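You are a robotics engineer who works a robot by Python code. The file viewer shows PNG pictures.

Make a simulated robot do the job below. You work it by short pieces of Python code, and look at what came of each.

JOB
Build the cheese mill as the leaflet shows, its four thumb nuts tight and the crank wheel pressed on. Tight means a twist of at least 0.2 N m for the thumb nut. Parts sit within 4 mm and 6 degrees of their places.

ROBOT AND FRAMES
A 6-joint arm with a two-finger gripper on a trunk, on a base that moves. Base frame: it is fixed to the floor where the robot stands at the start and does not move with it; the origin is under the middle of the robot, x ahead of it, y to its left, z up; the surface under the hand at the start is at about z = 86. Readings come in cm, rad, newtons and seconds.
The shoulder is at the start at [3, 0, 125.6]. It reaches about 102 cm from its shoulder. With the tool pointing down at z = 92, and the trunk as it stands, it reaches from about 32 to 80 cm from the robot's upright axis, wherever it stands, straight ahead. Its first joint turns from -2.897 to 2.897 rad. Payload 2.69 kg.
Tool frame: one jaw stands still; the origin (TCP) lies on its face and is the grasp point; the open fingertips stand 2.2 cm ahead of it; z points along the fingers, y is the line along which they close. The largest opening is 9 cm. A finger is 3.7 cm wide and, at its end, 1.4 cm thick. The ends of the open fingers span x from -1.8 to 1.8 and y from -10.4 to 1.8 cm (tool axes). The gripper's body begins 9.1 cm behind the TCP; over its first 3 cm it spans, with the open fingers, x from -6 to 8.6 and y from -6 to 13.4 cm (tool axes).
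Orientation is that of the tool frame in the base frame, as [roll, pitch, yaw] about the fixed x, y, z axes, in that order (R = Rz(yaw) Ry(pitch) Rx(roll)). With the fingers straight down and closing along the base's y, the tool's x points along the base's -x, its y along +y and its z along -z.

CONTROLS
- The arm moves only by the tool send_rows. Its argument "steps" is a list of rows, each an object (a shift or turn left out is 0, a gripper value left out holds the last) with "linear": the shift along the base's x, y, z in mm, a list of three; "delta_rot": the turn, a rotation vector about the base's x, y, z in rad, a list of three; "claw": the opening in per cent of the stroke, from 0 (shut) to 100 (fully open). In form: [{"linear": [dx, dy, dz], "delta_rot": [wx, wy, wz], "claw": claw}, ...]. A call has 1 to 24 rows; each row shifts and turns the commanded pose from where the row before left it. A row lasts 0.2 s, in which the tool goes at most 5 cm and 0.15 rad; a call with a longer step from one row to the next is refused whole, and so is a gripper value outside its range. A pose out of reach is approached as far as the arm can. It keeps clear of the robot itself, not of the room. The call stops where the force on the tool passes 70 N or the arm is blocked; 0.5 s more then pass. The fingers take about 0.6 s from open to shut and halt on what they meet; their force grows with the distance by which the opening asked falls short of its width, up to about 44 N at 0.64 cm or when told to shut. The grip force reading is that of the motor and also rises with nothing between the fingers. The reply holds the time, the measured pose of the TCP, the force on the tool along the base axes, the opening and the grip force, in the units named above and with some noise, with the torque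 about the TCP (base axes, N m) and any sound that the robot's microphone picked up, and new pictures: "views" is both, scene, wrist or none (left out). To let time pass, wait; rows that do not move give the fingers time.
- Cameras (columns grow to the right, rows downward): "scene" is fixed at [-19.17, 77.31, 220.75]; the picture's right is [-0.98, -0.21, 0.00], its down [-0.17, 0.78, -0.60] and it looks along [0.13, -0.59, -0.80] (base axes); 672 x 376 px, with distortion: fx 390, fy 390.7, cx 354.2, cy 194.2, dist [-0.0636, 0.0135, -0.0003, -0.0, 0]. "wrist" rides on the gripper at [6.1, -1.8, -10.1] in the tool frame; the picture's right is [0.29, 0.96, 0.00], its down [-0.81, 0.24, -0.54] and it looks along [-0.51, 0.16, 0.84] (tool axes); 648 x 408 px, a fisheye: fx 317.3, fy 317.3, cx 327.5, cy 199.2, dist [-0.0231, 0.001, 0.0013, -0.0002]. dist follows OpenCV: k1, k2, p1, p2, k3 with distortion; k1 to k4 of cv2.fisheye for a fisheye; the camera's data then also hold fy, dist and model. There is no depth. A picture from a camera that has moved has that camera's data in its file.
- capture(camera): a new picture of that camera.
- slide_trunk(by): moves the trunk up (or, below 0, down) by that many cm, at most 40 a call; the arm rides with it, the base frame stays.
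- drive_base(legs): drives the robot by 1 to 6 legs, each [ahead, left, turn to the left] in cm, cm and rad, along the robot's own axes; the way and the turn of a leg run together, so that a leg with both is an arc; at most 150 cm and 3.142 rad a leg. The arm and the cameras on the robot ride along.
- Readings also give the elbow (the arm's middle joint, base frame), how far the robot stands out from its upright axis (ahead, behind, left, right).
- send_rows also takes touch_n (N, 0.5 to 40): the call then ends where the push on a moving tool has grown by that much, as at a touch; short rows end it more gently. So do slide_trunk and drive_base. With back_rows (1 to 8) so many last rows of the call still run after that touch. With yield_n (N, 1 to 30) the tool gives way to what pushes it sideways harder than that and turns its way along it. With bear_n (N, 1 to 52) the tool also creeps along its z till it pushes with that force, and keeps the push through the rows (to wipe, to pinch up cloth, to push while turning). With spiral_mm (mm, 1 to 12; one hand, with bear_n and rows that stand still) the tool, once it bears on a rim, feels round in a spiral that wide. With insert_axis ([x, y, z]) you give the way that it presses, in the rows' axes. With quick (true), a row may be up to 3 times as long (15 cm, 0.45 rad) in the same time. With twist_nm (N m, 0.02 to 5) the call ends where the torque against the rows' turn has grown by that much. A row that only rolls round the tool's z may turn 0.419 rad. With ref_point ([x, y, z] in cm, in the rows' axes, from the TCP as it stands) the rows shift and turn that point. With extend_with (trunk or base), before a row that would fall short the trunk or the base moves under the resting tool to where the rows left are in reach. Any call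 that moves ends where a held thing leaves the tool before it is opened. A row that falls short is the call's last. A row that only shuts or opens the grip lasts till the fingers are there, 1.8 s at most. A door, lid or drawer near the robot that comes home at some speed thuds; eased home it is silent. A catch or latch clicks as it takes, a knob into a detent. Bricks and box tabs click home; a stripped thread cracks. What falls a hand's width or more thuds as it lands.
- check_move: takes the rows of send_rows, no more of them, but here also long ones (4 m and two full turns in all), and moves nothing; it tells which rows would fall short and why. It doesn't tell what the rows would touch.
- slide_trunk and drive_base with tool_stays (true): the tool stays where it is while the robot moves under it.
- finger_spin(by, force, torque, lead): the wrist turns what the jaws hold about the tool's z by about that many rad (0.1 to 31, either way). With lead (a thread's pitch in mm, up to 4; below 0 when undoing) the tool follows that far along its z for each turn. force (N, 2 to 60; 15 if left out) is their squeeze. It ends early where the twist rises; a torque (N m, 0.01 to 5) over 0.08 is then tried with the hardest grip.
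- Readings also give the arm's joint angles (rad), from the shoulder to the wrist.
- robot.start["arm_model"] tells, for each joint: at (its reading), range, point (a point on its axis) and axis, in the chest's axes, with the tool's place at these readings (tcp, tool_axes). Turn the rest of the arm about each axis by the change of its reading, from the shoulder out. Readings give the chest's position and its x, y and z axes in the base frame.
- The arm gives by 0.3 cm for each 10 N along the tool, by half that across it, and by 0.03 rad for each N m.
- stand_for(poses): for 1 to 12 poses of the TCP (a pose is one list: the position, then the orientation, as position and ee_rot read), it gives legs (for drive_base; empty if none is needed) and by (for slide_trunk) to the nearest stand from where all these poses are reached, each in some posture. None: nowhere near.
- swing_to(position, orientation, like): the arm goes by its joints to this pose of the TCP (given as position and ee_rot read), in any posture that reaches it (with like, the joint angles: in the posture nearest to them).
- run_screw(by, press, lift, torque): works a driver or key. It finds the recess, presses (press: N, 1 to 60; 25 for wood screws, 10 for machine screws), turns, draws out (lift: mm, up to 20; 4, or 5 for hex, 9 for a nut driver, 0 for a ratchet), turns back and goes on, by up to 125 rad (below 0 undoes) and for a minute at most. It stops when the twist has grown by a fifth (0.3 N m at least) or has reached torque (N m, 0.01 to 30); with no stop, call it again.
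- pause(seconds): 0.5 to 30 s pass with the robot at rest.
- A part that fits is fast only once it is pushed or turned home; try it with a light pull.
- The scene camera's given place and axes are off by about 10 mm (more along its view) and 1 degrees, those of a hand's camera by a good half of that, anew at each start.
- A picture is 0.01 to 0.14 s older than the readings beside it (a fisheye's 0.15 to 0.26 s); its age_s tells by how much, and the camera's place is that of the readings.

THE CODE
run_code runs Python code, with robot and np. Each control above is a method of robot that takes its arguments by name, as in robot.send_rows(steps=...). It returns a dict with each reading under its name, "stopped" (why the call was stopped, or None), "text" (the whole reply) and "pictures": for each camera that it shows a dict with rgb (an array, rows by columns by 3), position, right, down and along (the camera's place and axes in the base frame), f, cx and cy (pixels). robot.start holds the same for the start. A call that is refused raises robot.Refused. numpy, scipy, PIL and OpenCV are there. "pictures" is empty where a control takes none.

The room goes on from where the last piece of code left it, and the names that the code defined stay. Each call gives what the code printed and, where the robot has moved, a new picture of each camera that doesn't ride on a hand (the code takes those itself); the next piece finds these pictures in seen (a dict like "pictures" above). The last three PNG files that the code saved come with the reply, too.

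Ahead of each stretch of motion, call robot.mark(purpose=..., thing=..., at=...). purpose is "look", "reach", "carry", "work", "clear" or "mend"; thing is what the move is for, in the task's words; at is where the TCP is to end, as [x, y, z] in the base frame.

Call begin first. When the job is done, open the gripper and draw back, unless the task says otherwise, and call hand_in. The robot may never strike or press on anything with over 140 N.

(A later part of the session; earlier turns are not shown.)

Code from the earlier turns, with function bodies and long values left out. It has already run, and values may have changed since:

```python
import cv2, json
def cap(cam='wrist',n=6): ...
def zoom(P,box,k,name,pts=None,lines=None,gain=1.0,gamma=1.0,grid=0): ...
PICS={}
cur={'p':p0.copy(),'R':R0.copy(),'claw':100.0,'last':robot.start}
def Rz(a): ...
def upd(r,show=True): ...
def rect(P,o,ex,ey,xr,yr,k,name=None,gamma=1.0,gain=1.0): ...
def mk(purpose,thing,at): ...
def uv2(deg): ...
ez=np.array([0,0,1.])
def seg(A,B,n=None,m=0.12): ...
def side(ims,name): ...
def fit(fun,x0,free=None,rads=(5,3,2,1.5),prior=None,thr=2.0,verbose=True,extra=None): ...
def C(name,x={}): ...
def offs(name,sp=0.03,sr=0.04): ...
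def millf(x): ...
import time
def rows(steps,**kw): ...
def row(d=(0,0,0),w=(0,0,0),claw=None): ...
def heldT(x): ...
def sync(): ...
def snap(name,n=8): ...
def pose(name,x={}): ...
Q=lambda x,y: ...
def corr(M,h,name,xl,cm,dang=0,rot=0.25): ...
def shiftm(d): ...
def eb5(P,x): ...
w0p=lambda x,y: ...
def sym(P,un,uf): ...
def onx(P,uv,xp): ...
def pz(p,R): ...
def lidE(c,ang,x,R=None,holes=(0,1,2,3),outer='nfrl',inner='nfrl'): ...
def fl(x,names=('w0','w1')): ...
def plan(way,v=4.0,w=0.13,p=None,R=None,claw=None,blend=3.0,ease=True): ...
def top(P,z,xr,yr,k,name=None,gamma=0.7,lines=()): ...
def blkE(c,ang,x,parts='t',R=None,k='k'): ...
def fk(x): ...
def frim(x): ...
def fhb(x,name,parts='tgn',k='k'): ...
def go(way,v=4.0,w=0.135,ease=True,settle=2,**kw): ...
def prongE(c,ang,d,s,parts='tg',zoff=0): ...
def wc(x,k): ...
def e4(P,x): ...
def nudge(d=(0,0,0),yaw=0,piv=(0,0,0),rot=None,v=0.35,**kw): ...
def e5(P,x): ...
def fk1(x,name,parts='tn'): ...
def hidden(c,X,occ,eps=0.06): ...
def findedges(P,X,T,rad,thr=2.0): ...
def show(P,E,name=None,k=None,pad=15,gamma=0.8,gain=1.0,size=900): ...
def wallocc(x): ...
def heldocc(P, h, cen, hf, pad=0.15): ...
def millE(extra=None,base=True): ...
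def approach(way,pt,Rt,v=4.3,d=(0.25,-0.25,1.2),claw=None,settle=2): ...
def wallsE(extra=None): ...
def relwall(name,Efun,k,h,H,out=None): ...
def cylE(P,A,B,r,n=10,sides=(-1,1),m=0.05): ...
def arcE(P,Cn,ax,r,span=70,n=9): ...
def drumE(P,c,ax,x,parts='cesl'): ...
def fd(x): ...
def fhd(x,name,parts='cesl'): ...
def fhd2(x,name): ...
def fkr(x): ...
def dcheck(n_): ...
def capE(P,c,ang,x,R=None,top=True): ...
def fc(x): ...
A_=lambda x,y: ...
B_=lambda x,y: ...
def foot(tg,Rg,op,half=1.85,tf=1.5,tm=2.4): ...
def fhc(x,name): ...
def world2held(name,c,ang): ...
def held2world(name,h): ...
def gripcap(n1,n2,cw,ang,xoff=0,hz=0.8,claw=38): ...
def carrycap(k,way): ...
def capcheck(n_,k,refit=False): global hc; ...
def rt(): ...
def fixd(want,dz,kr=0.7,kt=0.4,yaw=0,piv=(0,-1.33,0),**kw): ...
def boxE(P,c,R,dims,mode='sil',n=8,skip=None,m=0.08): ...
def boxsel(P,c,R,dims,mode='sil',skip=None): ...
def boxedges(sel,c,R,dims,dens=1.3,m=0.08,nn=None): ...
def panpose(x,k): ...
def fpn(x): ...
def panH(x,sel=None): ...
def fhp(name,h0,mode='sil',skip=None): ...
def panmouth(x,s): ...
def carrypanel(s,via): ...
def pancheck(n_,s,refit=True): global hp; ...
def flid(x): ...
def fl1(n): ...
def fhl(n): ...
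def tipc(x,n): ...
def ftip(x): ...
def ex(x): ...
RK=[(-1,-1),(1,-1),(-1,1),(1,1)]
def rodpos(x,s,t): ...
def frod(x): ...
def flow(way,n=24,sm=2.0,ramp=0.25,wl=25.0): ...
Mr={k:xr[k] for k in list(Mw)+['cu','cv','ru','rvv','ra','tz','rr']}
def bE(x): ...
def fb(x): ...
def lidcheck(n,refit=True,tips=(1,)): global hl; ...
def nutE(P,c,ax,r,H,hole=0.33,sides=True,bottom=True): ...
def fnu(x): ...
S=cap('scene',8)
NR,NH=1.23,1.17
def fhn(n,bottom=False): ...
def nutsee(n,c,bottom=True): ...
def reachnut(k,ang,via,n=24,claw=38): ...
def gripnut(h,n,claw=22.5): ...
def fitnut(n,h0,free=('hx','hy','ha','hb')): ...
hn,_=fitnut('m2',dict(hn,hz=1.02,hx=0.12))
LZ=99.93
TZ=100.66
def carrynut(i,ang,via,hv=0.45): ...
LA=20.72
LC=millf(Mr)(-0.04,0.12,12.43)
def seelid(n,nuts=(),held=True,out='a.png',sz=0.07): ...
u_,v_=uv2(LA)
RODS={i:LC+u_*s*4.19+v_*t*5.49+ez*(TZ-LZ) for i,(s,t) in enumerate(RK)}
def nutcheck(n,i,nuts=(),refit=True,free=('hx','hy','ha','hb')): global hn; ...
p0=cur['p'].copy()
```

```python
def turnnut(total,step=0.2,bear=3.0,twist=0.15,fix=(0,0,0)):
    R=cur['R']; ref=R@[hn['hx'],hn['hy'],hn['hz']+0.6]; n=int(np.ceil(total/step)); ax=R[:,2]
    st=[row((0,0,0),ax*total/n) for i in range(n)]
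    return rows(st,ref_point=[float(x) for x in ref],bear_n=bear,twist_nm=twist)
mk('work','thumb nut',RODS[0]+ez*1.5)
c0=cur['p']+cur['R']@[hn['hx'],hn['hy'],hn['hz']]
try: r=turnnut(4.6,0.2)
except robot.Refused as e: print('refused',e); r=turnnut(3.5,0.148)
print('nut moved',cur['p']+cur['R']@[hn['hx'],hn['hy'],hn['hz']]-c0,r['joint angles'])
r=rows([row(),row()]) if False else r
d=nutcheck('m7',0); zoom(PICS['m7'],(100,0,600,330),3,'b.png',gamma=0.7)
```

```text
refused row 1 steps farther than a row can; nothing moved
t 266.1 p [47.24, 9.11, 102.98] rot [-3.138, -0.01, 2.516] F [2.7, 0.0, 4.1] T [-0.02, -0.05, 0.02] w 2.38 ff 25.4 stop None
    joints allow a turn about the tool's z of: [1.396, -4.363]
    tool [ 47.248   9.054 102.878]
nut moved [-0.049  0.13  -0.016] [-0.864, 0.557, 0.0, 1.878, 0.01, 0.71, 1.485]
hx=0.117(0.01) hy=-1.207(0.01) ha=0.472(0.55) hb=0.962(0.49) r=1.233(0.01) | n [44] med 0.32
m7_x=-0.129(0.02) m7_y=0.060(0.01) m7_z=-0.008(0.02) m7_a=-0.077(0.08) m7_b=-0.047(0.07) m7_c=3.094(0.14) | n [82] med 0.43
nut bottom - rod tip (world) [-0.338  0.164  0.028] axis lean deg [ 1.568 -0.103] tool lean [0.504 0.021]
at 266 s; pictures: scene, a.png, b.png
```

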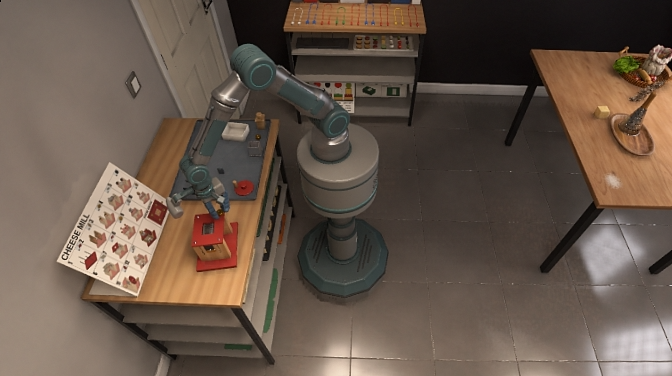

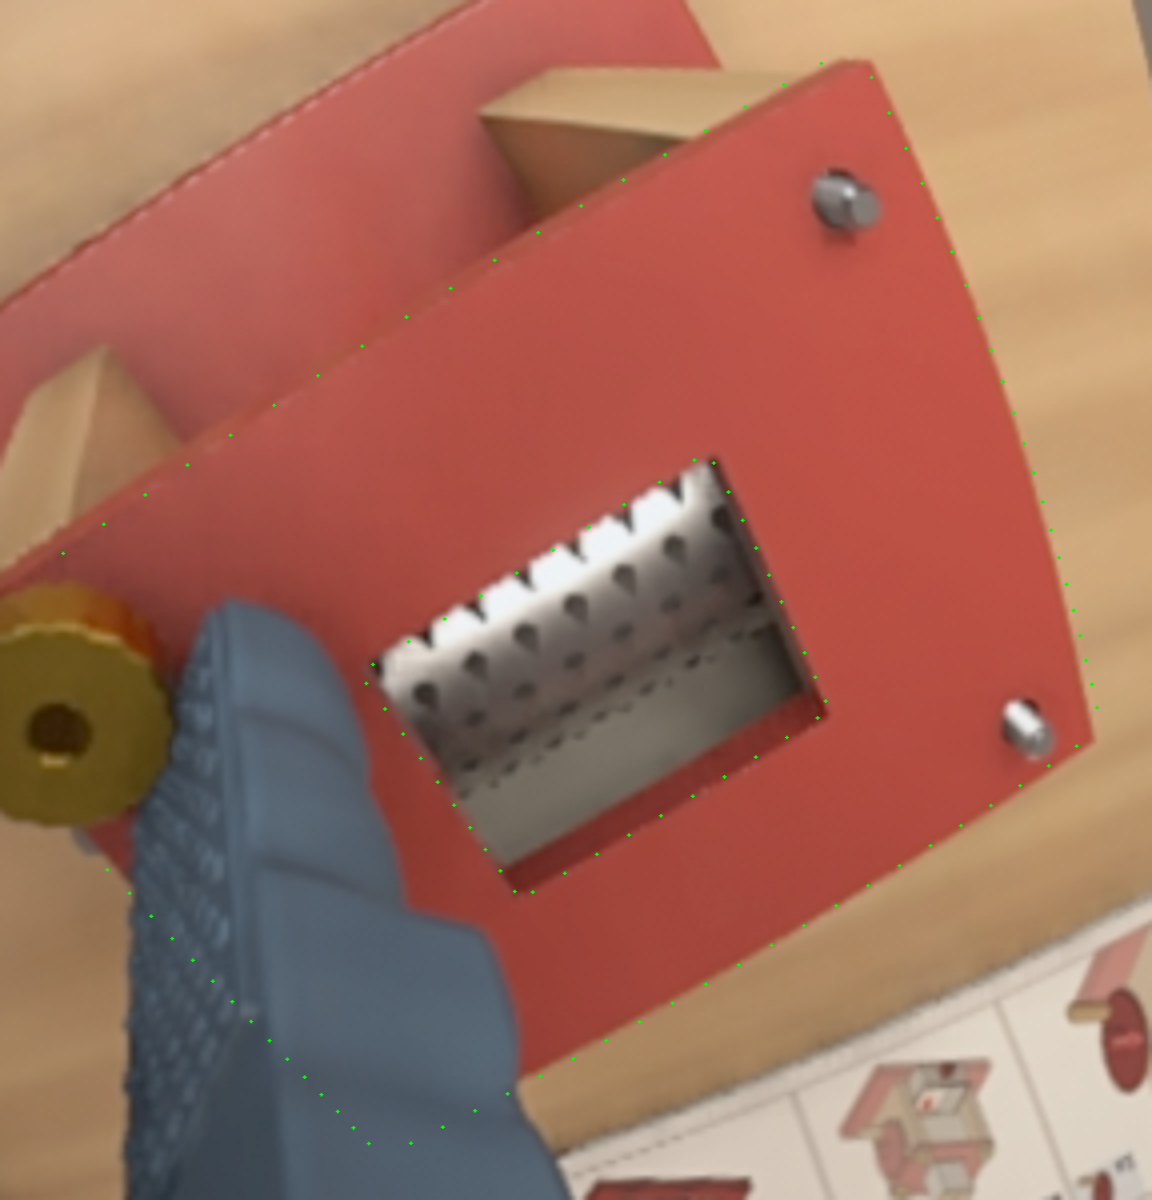

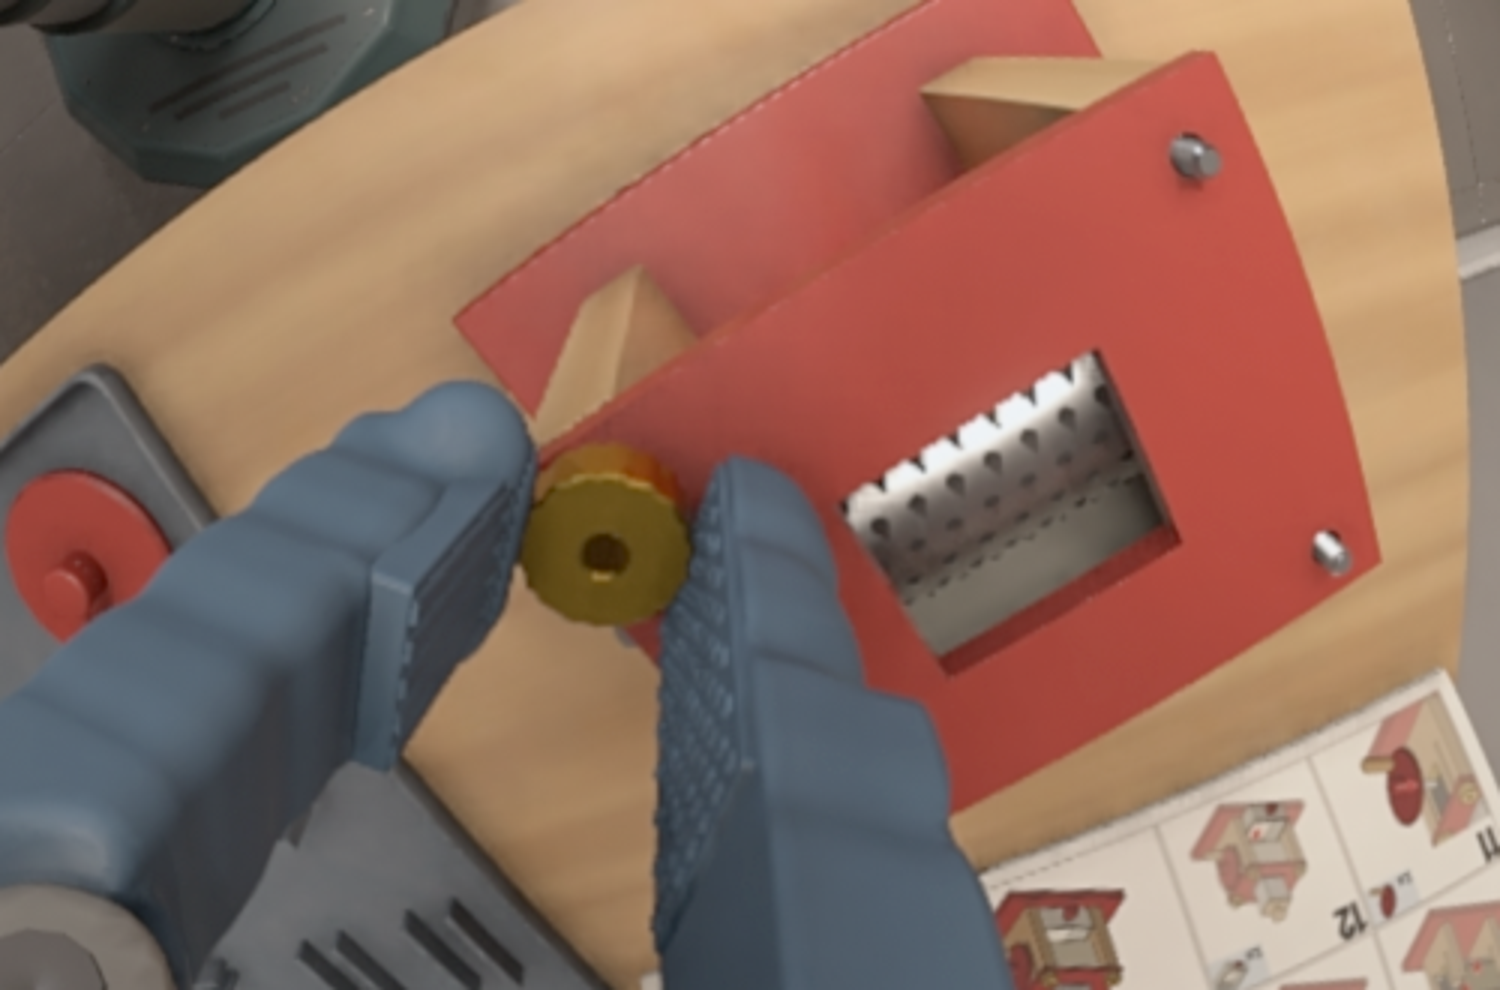

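```python
d=nutcheck('m8',0)
r=robot.pause(seconds=0.5); upd(r)
```

```text
hx=0.119(0.01) hy=-1.209(0.01) ha=0.514(0.55) hb=0.899(0.49) r=1.233(0.01) | n [45] med 0.3
m8_x=-0.211(0.02) m8_y=0.124(0.01) m8_z=-0.082(0.02) m8_a=-0.058(0.08) m8_b=-0.014(0.08) m8_c=1.692(0.21) | n [65] med 0.5
nut bottom - rod tip (world) [-0.447  0.246 -0.046] axis lean deg [ 1.57 -0.09] tool lean [ 0.537 -0.01 ]
t 266.6 p [47.24, 9.11, 102.98] rot [-3.138, -0.008, 2.516] F [4.2, -1.0, 4.2] T [-0.05, -0.04, 0.03] w 2.38 ff 25.1 stop None
    mean force: [3.06, 0.33, 3.59]
at 267 s; pictures: scene, a.png
```

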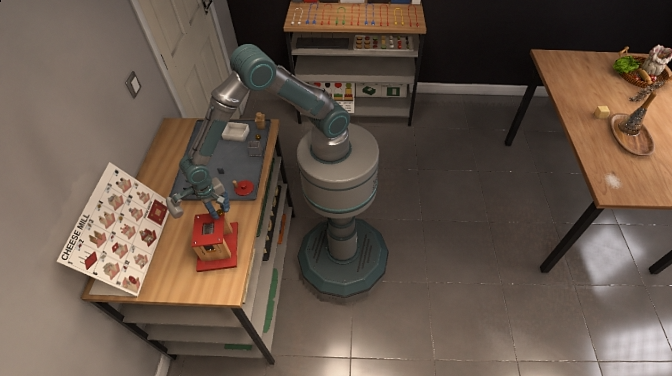

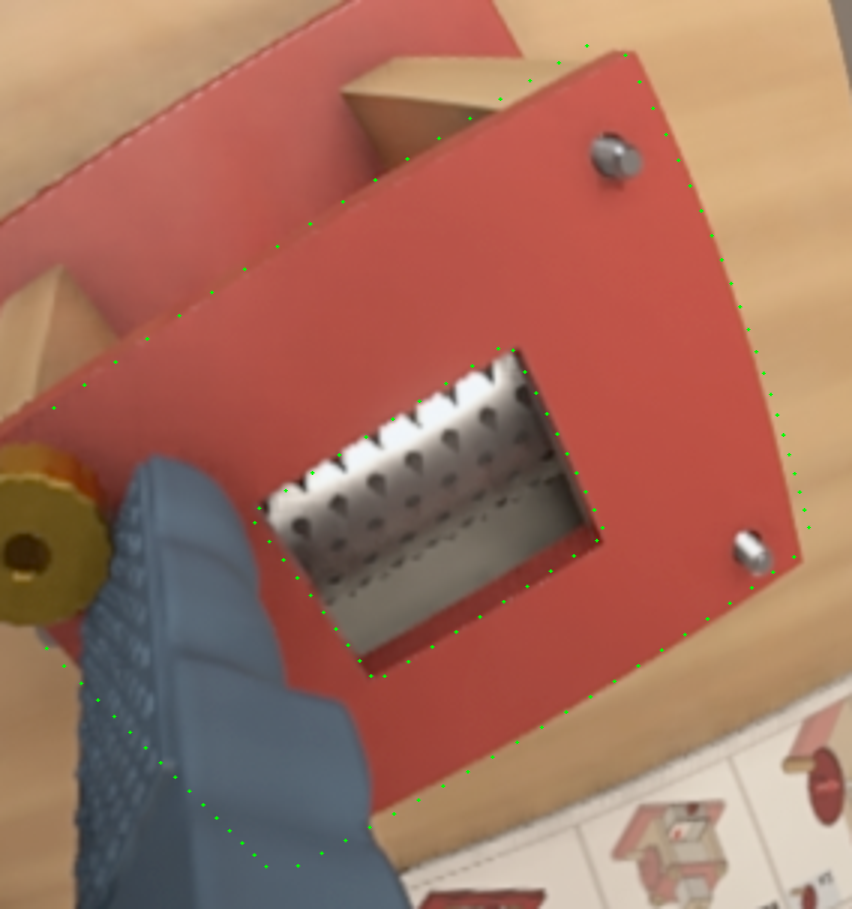

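```python
S2=cap('scene',10)
side([zoom(S,(180,200,250,280),9,None),zoom(S2,(180,200,250,280),9,None)],'b.png')
def fitlid(n,nuts=(),held=True,x0=None,rads=(10,7,4,2.5,1.5),out='a.png'):
    def fn(x):
        P=C(n); c=np.array([x['x'],x['y'],x['z']]); u,v=uv2(x['a']); f=lambda a,b:c+u*a+v*b
        occ=[(f(RK[i][0]*4.19,RK[i][1]*5.49)+ez*0.9,np.eye(3),(1.4,1.4,1.0)) for i in nuts]
        if held: occ.append(heldocc(P,hn,(0,0,-NH/2),(1.3,1.3,0.6),0.15))
        P['occ']=occ; E=[]; cam=(P['position']-c)
        for a,b,m in ((5.505,6.8,22),(2.15,2.553,10)):
            for A,B,vis_ in ((f(-a,-b),f(-a,b),cam@u<-a),(f(a,-b),f(a,b),cam@u>a),(f(-a,-b),f(a,-b),cam@v<-b),(f(-a,b),f(a,b),cam@v>b)):
                dz=-ez*0.73*(m==22 and VIS.setdefault((n,len(E)),vis_)); E.append(seg(A+dz,B+dz,m,0.04))
        return [(P,E)]
    x=fit(fn,x0 or dict(x=LC[0],y=LC[1],z=LC[2],a=LA),prior={'z':(LZ,0.07)},rads=rads)
    if out: show(*fn(x)[0],out,size=1100,gamma=0.7)
    return x
VIS={}
snap('m9'); xx=fitlid('m9',x0=dict(x=LC[0]+0.3,y=LC[1]-0.2,z=LZ,a=LA-3)); print(LC,LA)
```

```text
x=48.581(0.01) y=14.727(0.01) z=99.851(0.01) a=20.669(0.06) | n [94] med 0.14
[48.641 14.618 99.93 ] 20.72
at 267 s; pictures: b.png, a.png
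```

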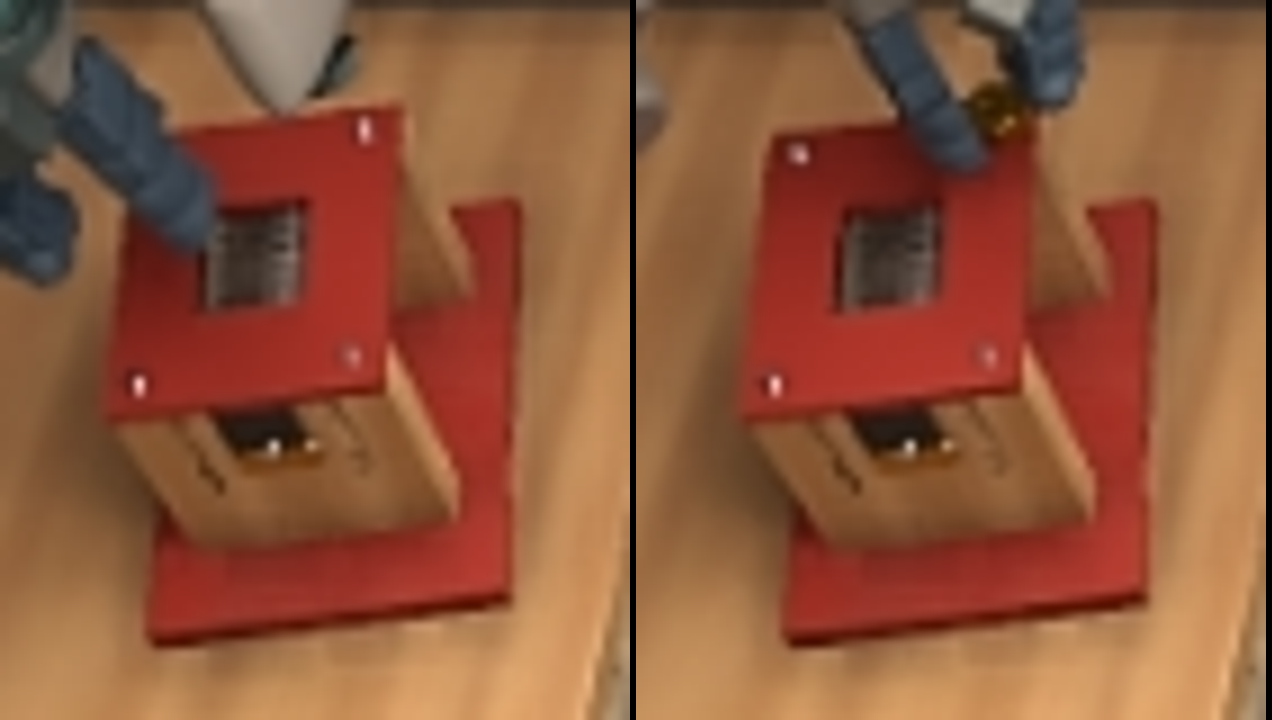

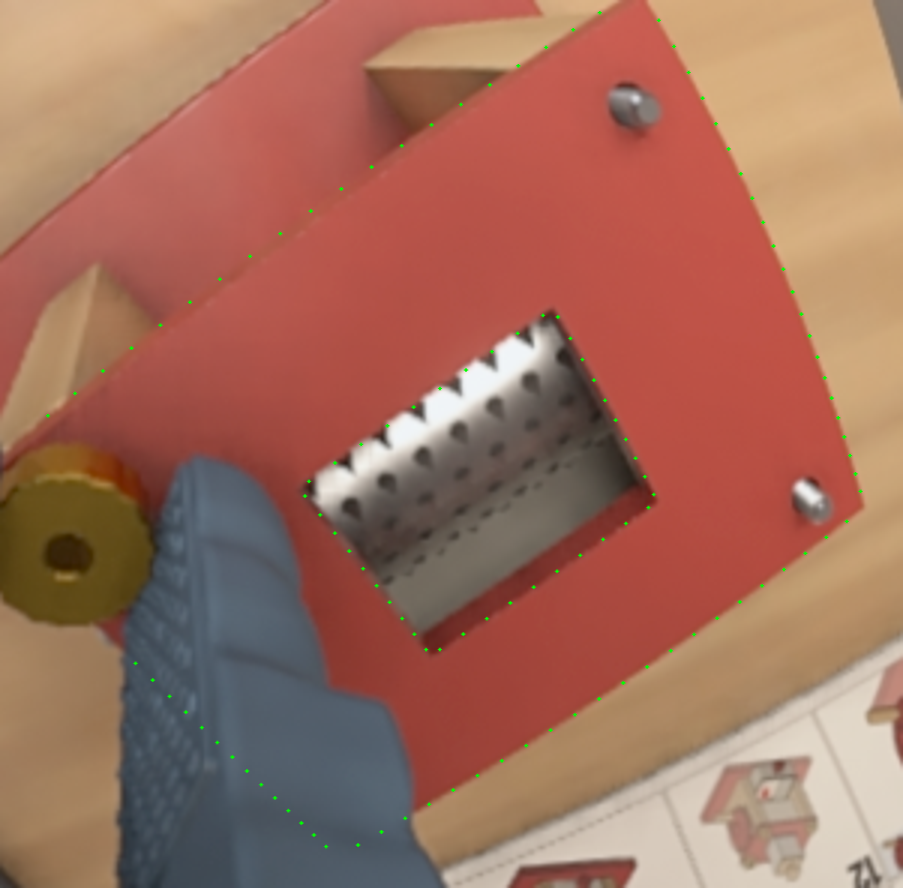

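```python
def nutrel(n,i,nuts=(),refit=True,free=('hx','hy','ha','hb'),fresh=True):
    global hn
    if fresh: snap(n)
    if refit: hn,f=fitnut(n,hn,free)
    x=fitlid(n,nuts,rads=(6,4,2.5,1.5)); p,R=pose(n); t,Rh=heldT(hn); b=p+R@(t-Rh[:,2]*NH); u,v=uv2(x['a'])
    d=b-(np.array([x['x'],x['y'],x['z']])+u*RK[i][0]*4.19+v*RK[i][1]*5.49)
    print('nut bottom - lid hole',d,'axis lean',np.degrees((R@Rh[:,2])[:2]),'tool lean',np.degrees(-R[:2,2])); return d
for n in ('m5','m6','m9'): d=nutrel(n,0,fresh=False)
R=cur['R']; ref=R@[hn['hx'],hn['hy'],hn['hz']+0.6]
r=rows([row([0.005,0,0],R[:,2]*0.145)]*9+[row(),row()],ref_point=[float(x) for x in ref],bear_n=3,twist_nm=0.15)
d=nutrel('m10',0)
r=rows([row(ez*0.12),row(ez*0.12),row(),row(),row()])
d=nutrel('m11',0)
```

```text
hx=0.118(0.01) hy=-1.218(0.00) ha=0.158(0.50) hb=0.516(0.41) r=1.225(0.00) | n [50] med 0.17
x=48.568(0.01) y=14.642(0.01) z=99.988(0.01) a=20.782(0.09) | n [78] med 0.14
nut bottom - lid hole [-0.059 -0.133  0.829] axis lean [-0.363  0.01 ] tool lean [0.176 0.028]
hx=0.119(0.01) hy=-1.217(0.00) ha=0.045(0.52) hb=0.590(0.42) r=1.226(0.00) | n [51] med 0.19
x=48.523(0.01) y=14.585(0.01) z=99.838(0.01) a=20.856(0.10) | n [77] med 0.13
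nut bottom - lid hole [-0.077  0.042  0.873] axis lean [-0.397  0.205] tool lean [0.184 0.094]
hx=0.127(0.01) hy=-1.224(0.01) ha=-0.125(0.53) hb=0.414(0.48) r=1.235(0.01) | n [46] med 0.26
x=48.581(0.01) y=14.727(0.01) z=99.851(0.01) a=20.669(0.06) | n [94] med 0.14
nut bottom - lid hole [-0.196  0.034  0.842] axis lean [ 0.748 -0.361] tool lean [ 0.487 -0.017]
t 268.9 p [47.8, 7.57, 102.99] rot [-3.132, 0.0, 1.212] F [1.9, 0.6, 3.9] T [0.04, 0.01, 0.0] w 2.38 ff 25.0 stop None
    mean force: [2.57, 0.07, 2.77] | joints allow a turn about the tool's z of: [0.175, -5.76]
    tool [ 47.703   7.49  102.94 ]
hx=0.113(0.01) hy=-1.232(0.01) ha=0.256(0.54) hb=0.205(0.54) r=1.236(0.01) | n [47] med 0.26
x=48.686(0.00) y=14.563(0.01) z=99.928(0.01) a=20.406(0.09) | n [60] med 0.17
nut bottom - lid hole [-0.106  0.085  0.833] axis lean [ 0.644 -0.445] tool lean [ 0.477 -0.164]
t 270.0 p [47.62, 7.37, 103.06] rot [-3.132, 0.002, 1.212] F [0.4, -0.2, -1.1] T [0.01, -0.02, 0.02] w 2.38 ff 25.7 stop None
    mean force: [-0.12, -0.05, -0.45] | joints allow a turn about the tool's z of: [0.175, -5.76]
    tool [ 47.572   7.399 103.094]
hx=0.120(0.01) hy=-1.237(0.01) ha=0.224(0.54) hb=-0.144(0.52) r=1.244(0.01) | n [48] med 0.28
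x=48.618(0.00) y=14.560(0.01) z=99.934(0.01) a=20.792(0.08) | n [57] med 0.15
nut bottom - lid hole [-0.22   0.009  0.981] axis lean [ 0.808 -0.021] tool lean [ 0.548 -0.077]
at 270 s; pictures: scene, a.png
```

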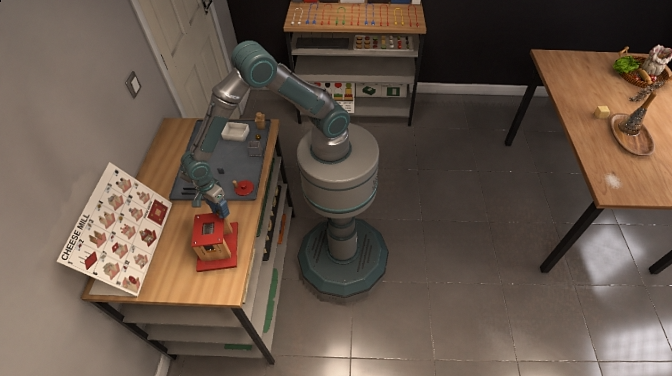

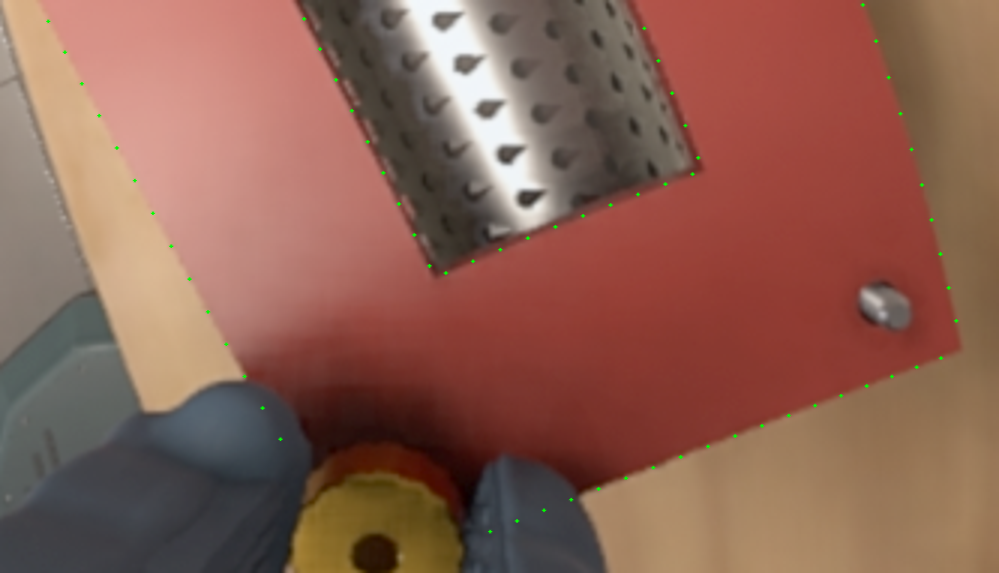

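```python
side([zoom(C('m9'),(490,15,530,55),14,None,gamma=0.9),zoom(C('m9'),(550,147,590,187),14,None,gamma=0.9),zoom(C('m6'),(30,85,70,125),14,None,gamma=0.9)],'a.png')
ims=[]
for n,i in (('m9',2),('m9',3),('m6',3),('m11',1),('k6',0),('k6',3)):
    x=fitlid(n,held=n!='k6',out=None,rads=(6,4,2.5,1.5)); u,v=uv2(x['a']); b=np.array([x['x'],x['y'],x['z']])+u*RK[i][0]*4.19+v*RK[i][1]*5.49
    P=C(n); d=b-P['position']; d[2]=0; d/=np.linalg.norm(d); s=np.cross(d,ez)
    im=rect(P,b,s,-ez,(-0.8,0.8),(-1.8,0.8),180,gamma=0.8).copy()
    for z in (0,0.5,1.0): cv2.line(im,(0,int((1.8-z)*180)),(40,int((1.8-z)*180)),(0,255,0),1)
    cv2.line(im,(144,0),(144,40),(0,255,0),1); cv2.line(im,(144,430),(144,468),(0,255,0),1); ims.append(im)
    e=b+ez*0.8-P['position']; print(n,i,'elev',np.degrees(np.arctan2(-e[2],np.hypot(e[0],e[1]))),'right dir',s)
side(ims,'b.png')
```

```text
x=48.581(0.01) y=14.727(0.01) z=99.851(0.01) a=20.669(0.06) | n [94] med 0.14
m9 2 elev 60.76954114222933 right dir [ 0.958 -0.287  0.   ]
x=48.581(0.01) y=14.727(0.01) z=99.851(0.01) a=20.669(0.06) | n [94] med 0.14
m9 3 elev 42.89178974232073 right dir [ 0.708 -0.706  0.   ]
x=48.523(0.01) y=14.585(0.01) z=99.838(0.01) a=20.856(0.10) | n [77] med 0.13
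m6 3 elev 42.195094024720014 right dir [ 0.982  0.188 -0.   ]
x=48.618(0.00) y=14.560(0.01) z=99.934(0.01) a=20.792(0.08) | n [57] med 0.15
m11 1 elev 61.08445431977229 right dir [-0.489 -0.872  0.   ]
x=48.581(0.01) y=14.665(0.00) z=99.881(0.01) a=20.589(0.06) | n [106] med 0.14
k6 0 elev 53.59580709811675 right dir [-0.272  0.962  0.   ]
x=48.581(0.01) y=14.665(0.00) z=99.881(0.01) a=20.589(0.06) | n [106] med 0.14
k6 3 elev 50.535094870436915 right dir [ 0.846  0.534 -0.   ]
at 270 s; pictures: a.png, b.png
```

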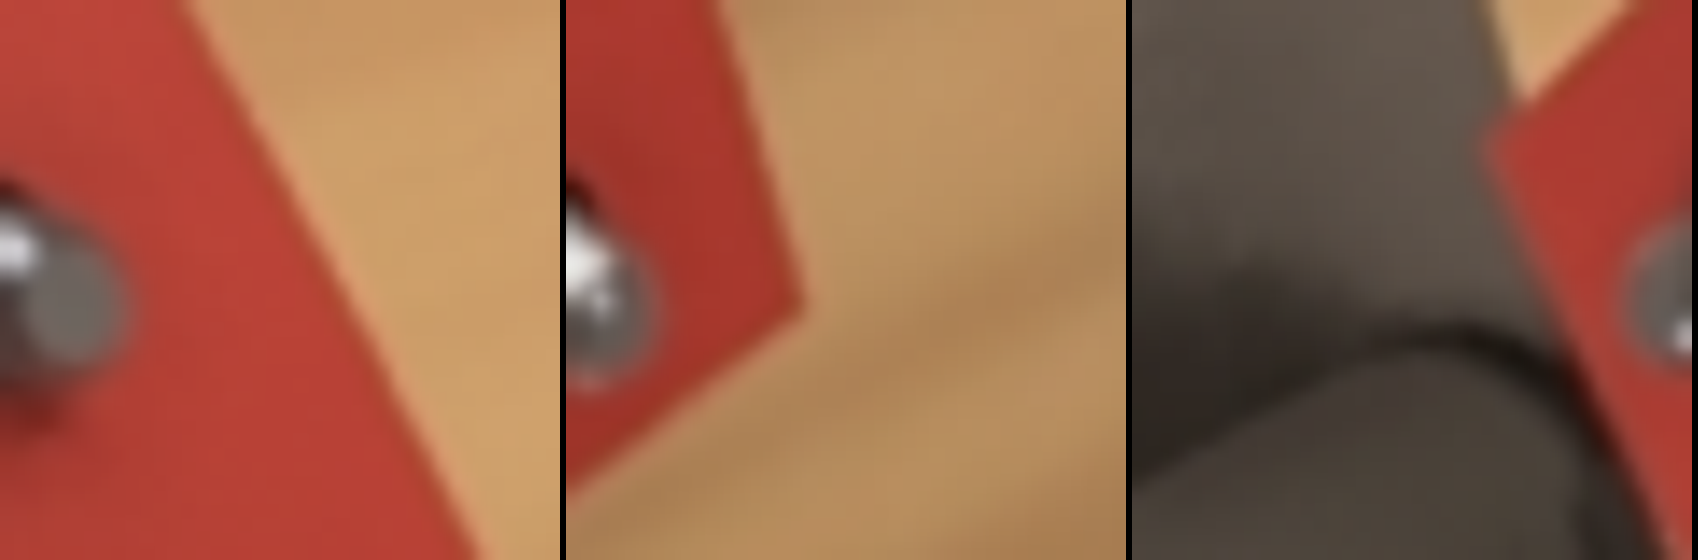

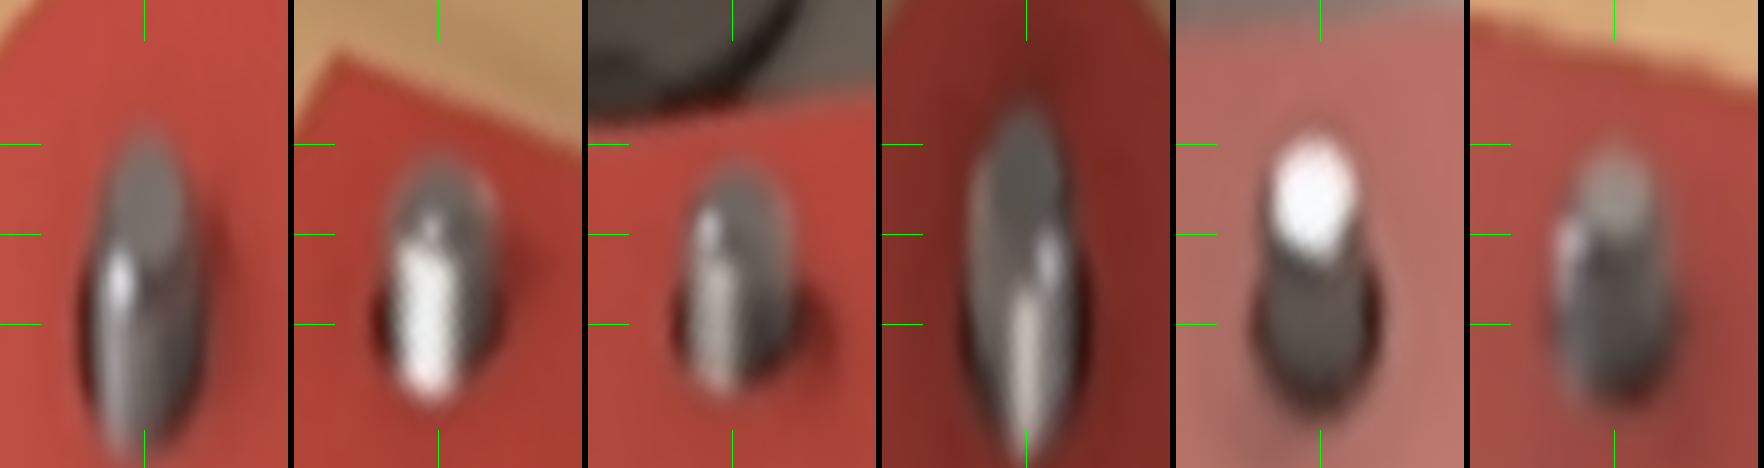

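```python
hn.update(hz=1.12,hx=0.06)
d=nutrel('m11',0,fresh=False)
p0=cur['p'].copy(); mk('mend','thumb nut',RODS[0]+ez*2.1)
r=rows([row([-d[0]*0.6,-d[1]*0.6,0.02]),row([-d[0]*0.35,-d[1]*0.35,0.0])]+[row(-ez*0.12)]*6,touch_n=3)
time.sleep(0.3) if 'time' in globals() and hasattr(time,'sleep') else None
print('went',cur['p']-p0); d=nutrel('m12',0)
```

```text
hx=0.069(0.01) hy=-1.234(0.01) ha=0.038(0.55) hb=-0.374(0.51) r=1.258(0.01) | n [46] med 0.24
x=48.618(0.00) y=14.560(0.01) z=99.934(0.01) a=20.792(0.08) | n [57] med 0.15
nut bottom - lid hole [-0.234 -0.046  0.881] axis lean [0.715 0.26 ] tool lean [ 0.548 -0.077]
t 272.1 p [47.74, 7.45, 102.73] rot [-3.134, 0.0, 1.212] F [-0.8, 0.8, -1.0] T [-0.02, -0.09, -0.01] w 2.38 ff 25.8 stop stopped in row 8: the force on the tool changed by as much as was asked; the commanded pose now lies on the row's line, as far along as the tool got
    joints allow a turn about the tool's z of: [0.175, -5.76] | stopped in row 8: the force on the tool changed by as much as was asked; the commanded pose now lies on the row's line, as far along as the tool got
    tool [ 47.768   7.488 102.713]
went [ 0.197  0.088 -0.38 ]
hx=0.056(0.01) hy=-1.222(0.01) ha=0.165(0.57) hb=-0.190(0.52) r=1.240(0.01) | n [47] med 0.32
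x=48.580(0.00) y=14.587(0.01) z=99.954(0.01) a=20.801(0.08) | n [56] med 0.15
nut bottom - lid hole [0.011 0.004 0.478] axis lean [0.595 0.017] tool lean [ 0.374 -0.103]
at 272 s; pictures: scene, a.png
```

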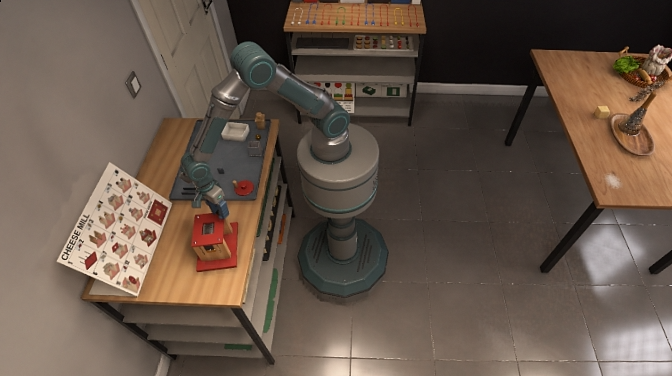

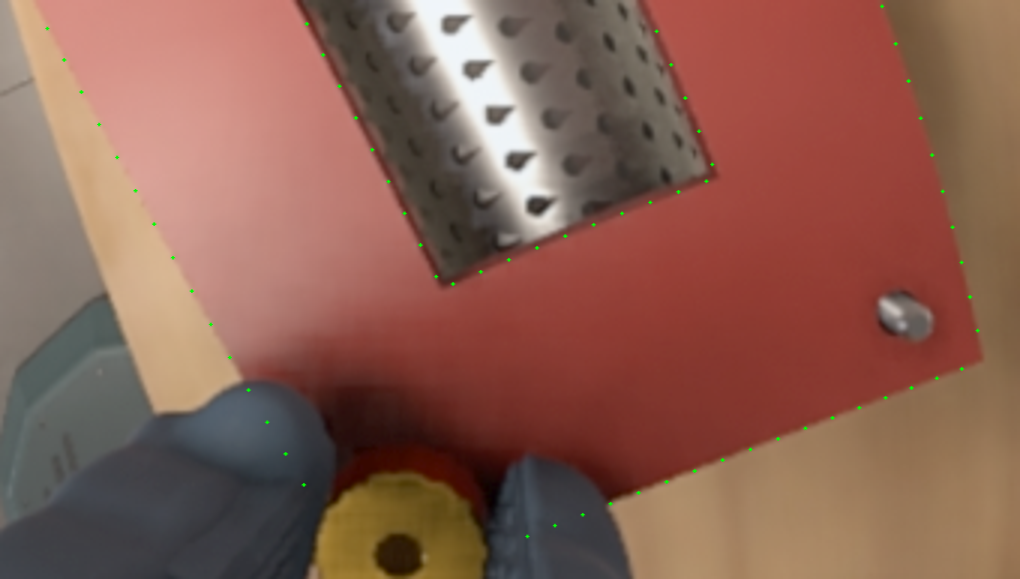

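```python
def spin(by,**kw):
    r=robot.finger_spin(by=by,**kw); upd(r); sync(); cur['claw']=r['grip_width']/9*100
    print('    q',r['joint angles'],'rod in tool',cur['R'].T@(RODS[NI]*[1,1,0]+ez*LZ-cur['p'])); return r
def freenut(n,i,nuts=(),z0=0.5):
    "height of the nut on rod i over the lid"
    P=snap(n); x=fitlid(n,tuple(nuts)+(i,),held=False,rads=(6,4,2.5,1.5),out=None); u,v=uv2(x['a'])
    b=np.array([x['x'],x['y'],x['z']])+u*RK[i][0]*4.19+v*RK[i][1]*5.49; Q=C(n); Q['occ']=None
    def fn(y): return [(Q,nutE(Q,b+[y['dx'],y['dy'],y['h']+NH],ez,1.24,NH,0.345))]
    y=fit(fn,dict(dx=0,dy=0,h=z0),rads=(6,4,2.5,1.5),prior={'dx':(0,0.02),'dy':(0,0.02)})
    p,R=pose(n); print('nut top in tool',R.T@(b+ez*(y['h']+NH)-p),'fixed tip over lid',p[2]-2.2-x['z'])
    side([show(*fn(y)[0],size=600,gamma=0.6),zoom(P,(100,0,600,330),2,None,gamma=0.7)],'a.png'); return y
NI=0; mk('work','thumb nut',RODS[0]+ez*1.5)
r=spin(1.0,force=15,torque=0.3,lead=1.0)
y=freenut('m13',0)
```

```text
t 299.5 p [47.66, 7.23, 102.57] rot [3.141, 0.012, 1.388] F [-3.5, -5.8, -0.3] T [-0.02, -0.06, 0.12] w 2.43 ff 43.9 stop the arm has no room for the strokes
    fingers rolled: 0.419 | strokes: 3 | stopped: the arm has no room for the strokes
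    q [-0.841, 0.552, 0.0, 1.906, -0.009, 0.693, 2.606] rod in tool [ 0.578 -1.182  2.6  ]
x=48.756(0.00) y=14.453(0.01) z=99.936(0.01) a=19.112(0.08) | n [61] med 0.11
dx=0.001(0.01) dy=0.004(0.02) h=0.451(0.03) | n [43] med 0.28
nut top in tool [ 0.442 -1.23   0.974] fixed tip over lid 0.4007668109092606
at 300 s; pictures: scene, a.png
```

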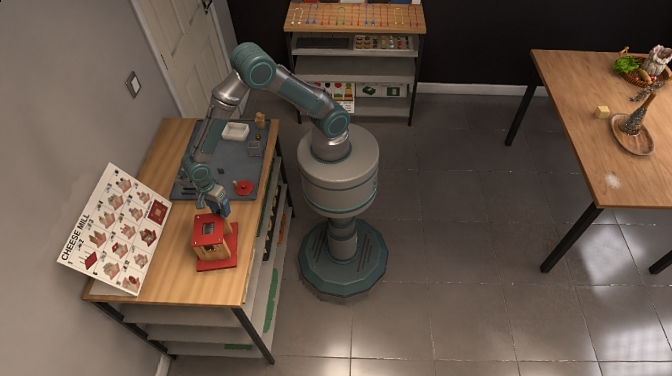

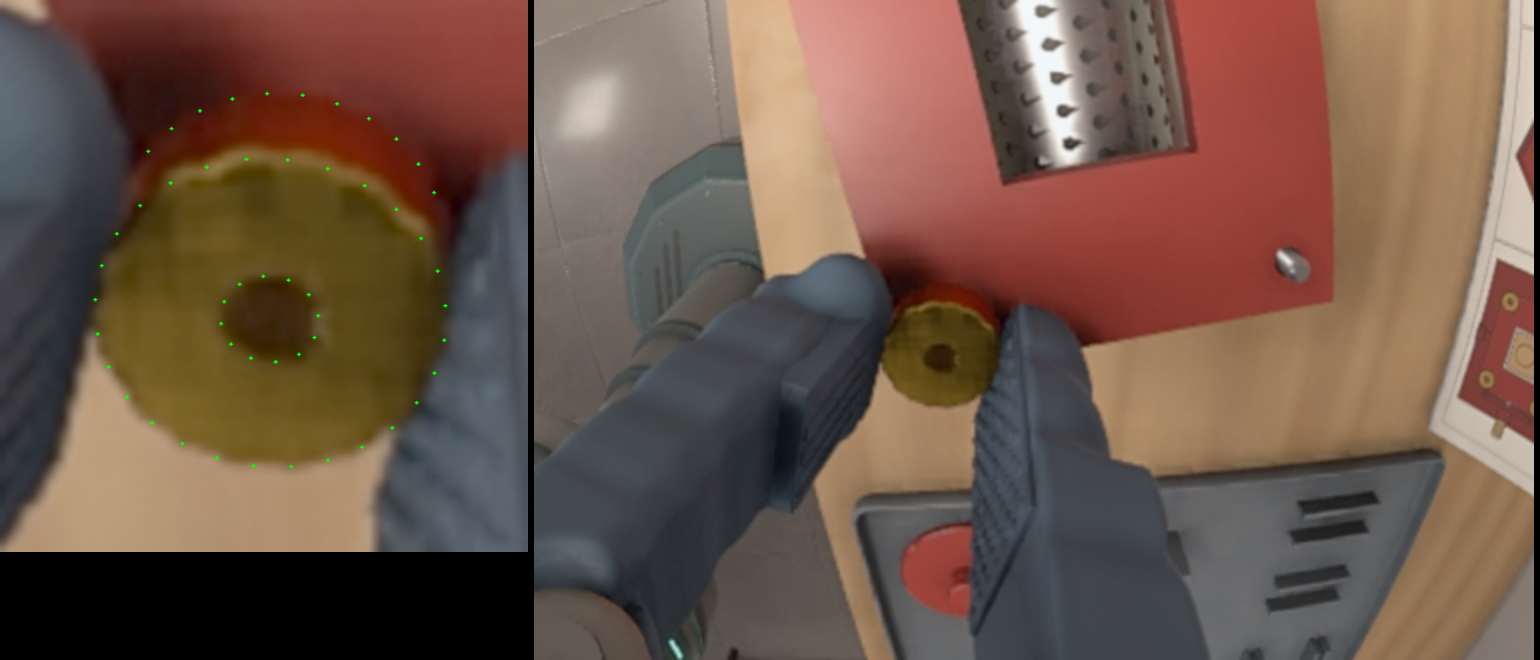

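```python
LC=np.array([48.756,14.453,LZ]); LA=19.1
def setlid(x):
    global LC,LA,RODS
    LC=np.array([x['x'],x['y'],LZ]); LA=x['a']; u,v=uv2(LA); RODS={i:LC+u*s*4.19+v*t*5.49+ez*0.7 for i,(s,t) in enumerate(RK)}
setlid(dict(x=48.756,y=14.453,a=19.1))
def orbit(p,R,c,total,n,dz=0,prof=None,level=False):
    "rows that turn the tool about the upright axis through c; total>0 is clockwise from above"
    w=np.ones(n) if prof is None else np.array(prof,float); w=w/w.sum(); out=[]
    for k in w:
        Q=Rz(-total*k); pn=c+Q@(p-c)+ez*dz*k; out.append(row(pn-p,(0,0,-total*k))); p=pn; R=Q@R
    return out,p,R
def q7(): return cur['last']['joint angles'][6]
def backstroke(t,gap=0.55,dz=0,q=-2.7):
    "t: nut axis in tool x,y. open, centre, wind back"
    p,R=cur['p'],cur['R']; c=p+R@[t[0],t[1],1.5]; d=R@[t[0],t[1]+1.23+gap,0]+ez*dz
    lean=np.cross(R[:,2],-ez); d=d-np.cross(lean,R@[0,-1.8,1.5])
    tot=q-q7(); n=int(np.ceil(abs(tot)/0.43))+1
    st,_,_=orbit(p+d,R,c,tot,n,prof=[0.55]+[1]*(n-2)+[0.5])
    return rows([row(d*0.3,claw=(2.46+2*gap)/9*100),row(d*0.7,lean),row()]+st+[row(),row(),row()],quick=True)
mk('mend','thumb nut',RODS[0]+ez*1.6)
r=backstroke((0.42,-1.23),dz=-0.05); print(r['joint angles'])
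y=freenut('m14',0,z0=0.45)
```

```text
t 303.6 p [47.68, 6.5, 102.49] rot [-3.141, -0.003, 0.408] F [0.5, 0.7, -0.6] T [-0.03, -0.01, -0.02] w 3.5 ff 0.1 stop None
    mean force: [0.07, 0.01, -0.03] | joints allow a turn about the tool's z of: [5.585, -0.175]
    tool [ 47.566   6.568 102.453]
[-0.833, 0.532, 0.0, 1.941, -0.002, 0.663, -2.716]
x=48.609(0.01) y=14.665(0.00) z=99.988(0.01) a=20.425(0.07) | n [80] med 0.15
dx=0.012(0.01) dy=-0.030(0.01) h=0.356(0.03) | n [51] med 0.24
nut top in tool [-0.298 -1.752  0.939] fixed tip over lid 0.26552283208418714
at 304 s; pictures: scene, a.png
```

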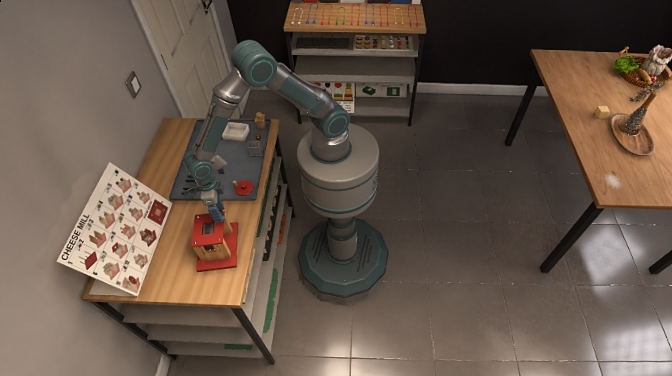

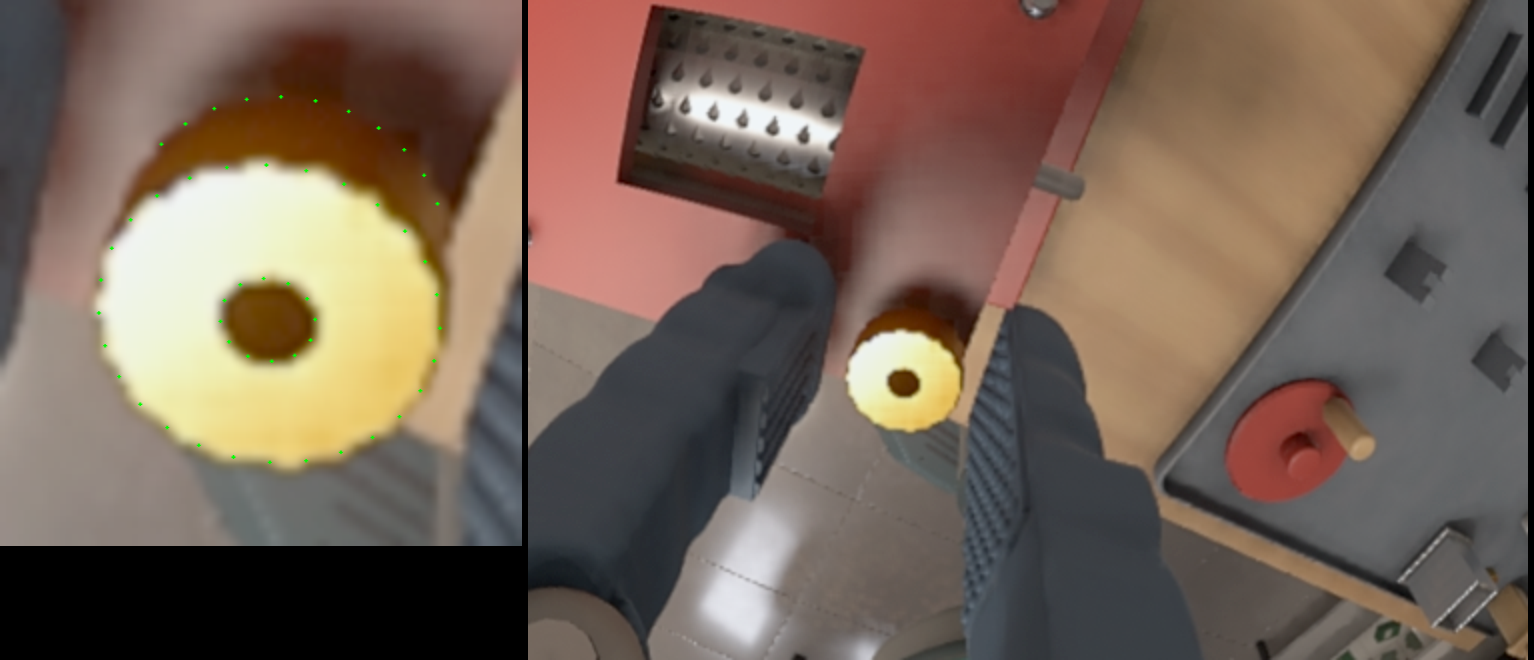

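```python
setlid(dict(x=48.61,y=14.63,a=20.55))
def regrip(t,claw=24.5,dz=0):
    d=cur['R']@[t[0],t[1]+1.25,0]+ez*dz
    return rows([row(d*0.6),row(d*0.4,claw=31.5),row(claw=claw),row(),row(),row()])
mk('work','thumb nut',RODS[0]+ez*1.6)
r=regrip((-0.28,-1.74))
y=freenut('m15',0,z0=0.4)
```

```text
t 305.2 p [47.04, 6.84, 102.52] rot [3.136, -0.007, 0.407] F [0.4, -3.0, 1.2] T [-0.02, -0.04, 0.02] w 2.42 ff 16.8 stop None
    mean force: [0.85, -2.35, 1.26] | joints allow a turn about the tool's z of: [5.585, -0.175]
    tool [ 47.054   6.828 102.508]
x=48.545(0.01) y=14.593(0.00) z=99.910(0.01) a=20.610(0.07) | n [75] med 0.15
dx=0.022(0.01) dy=-0.029(0.01) h=0.362(0.03) | n [50] med 0.23
nut top in tool [-0.007 -1.263  1.056] fixed tip over lid 0.3973752151761545
at 305 s; pictures: scene, a.png
```

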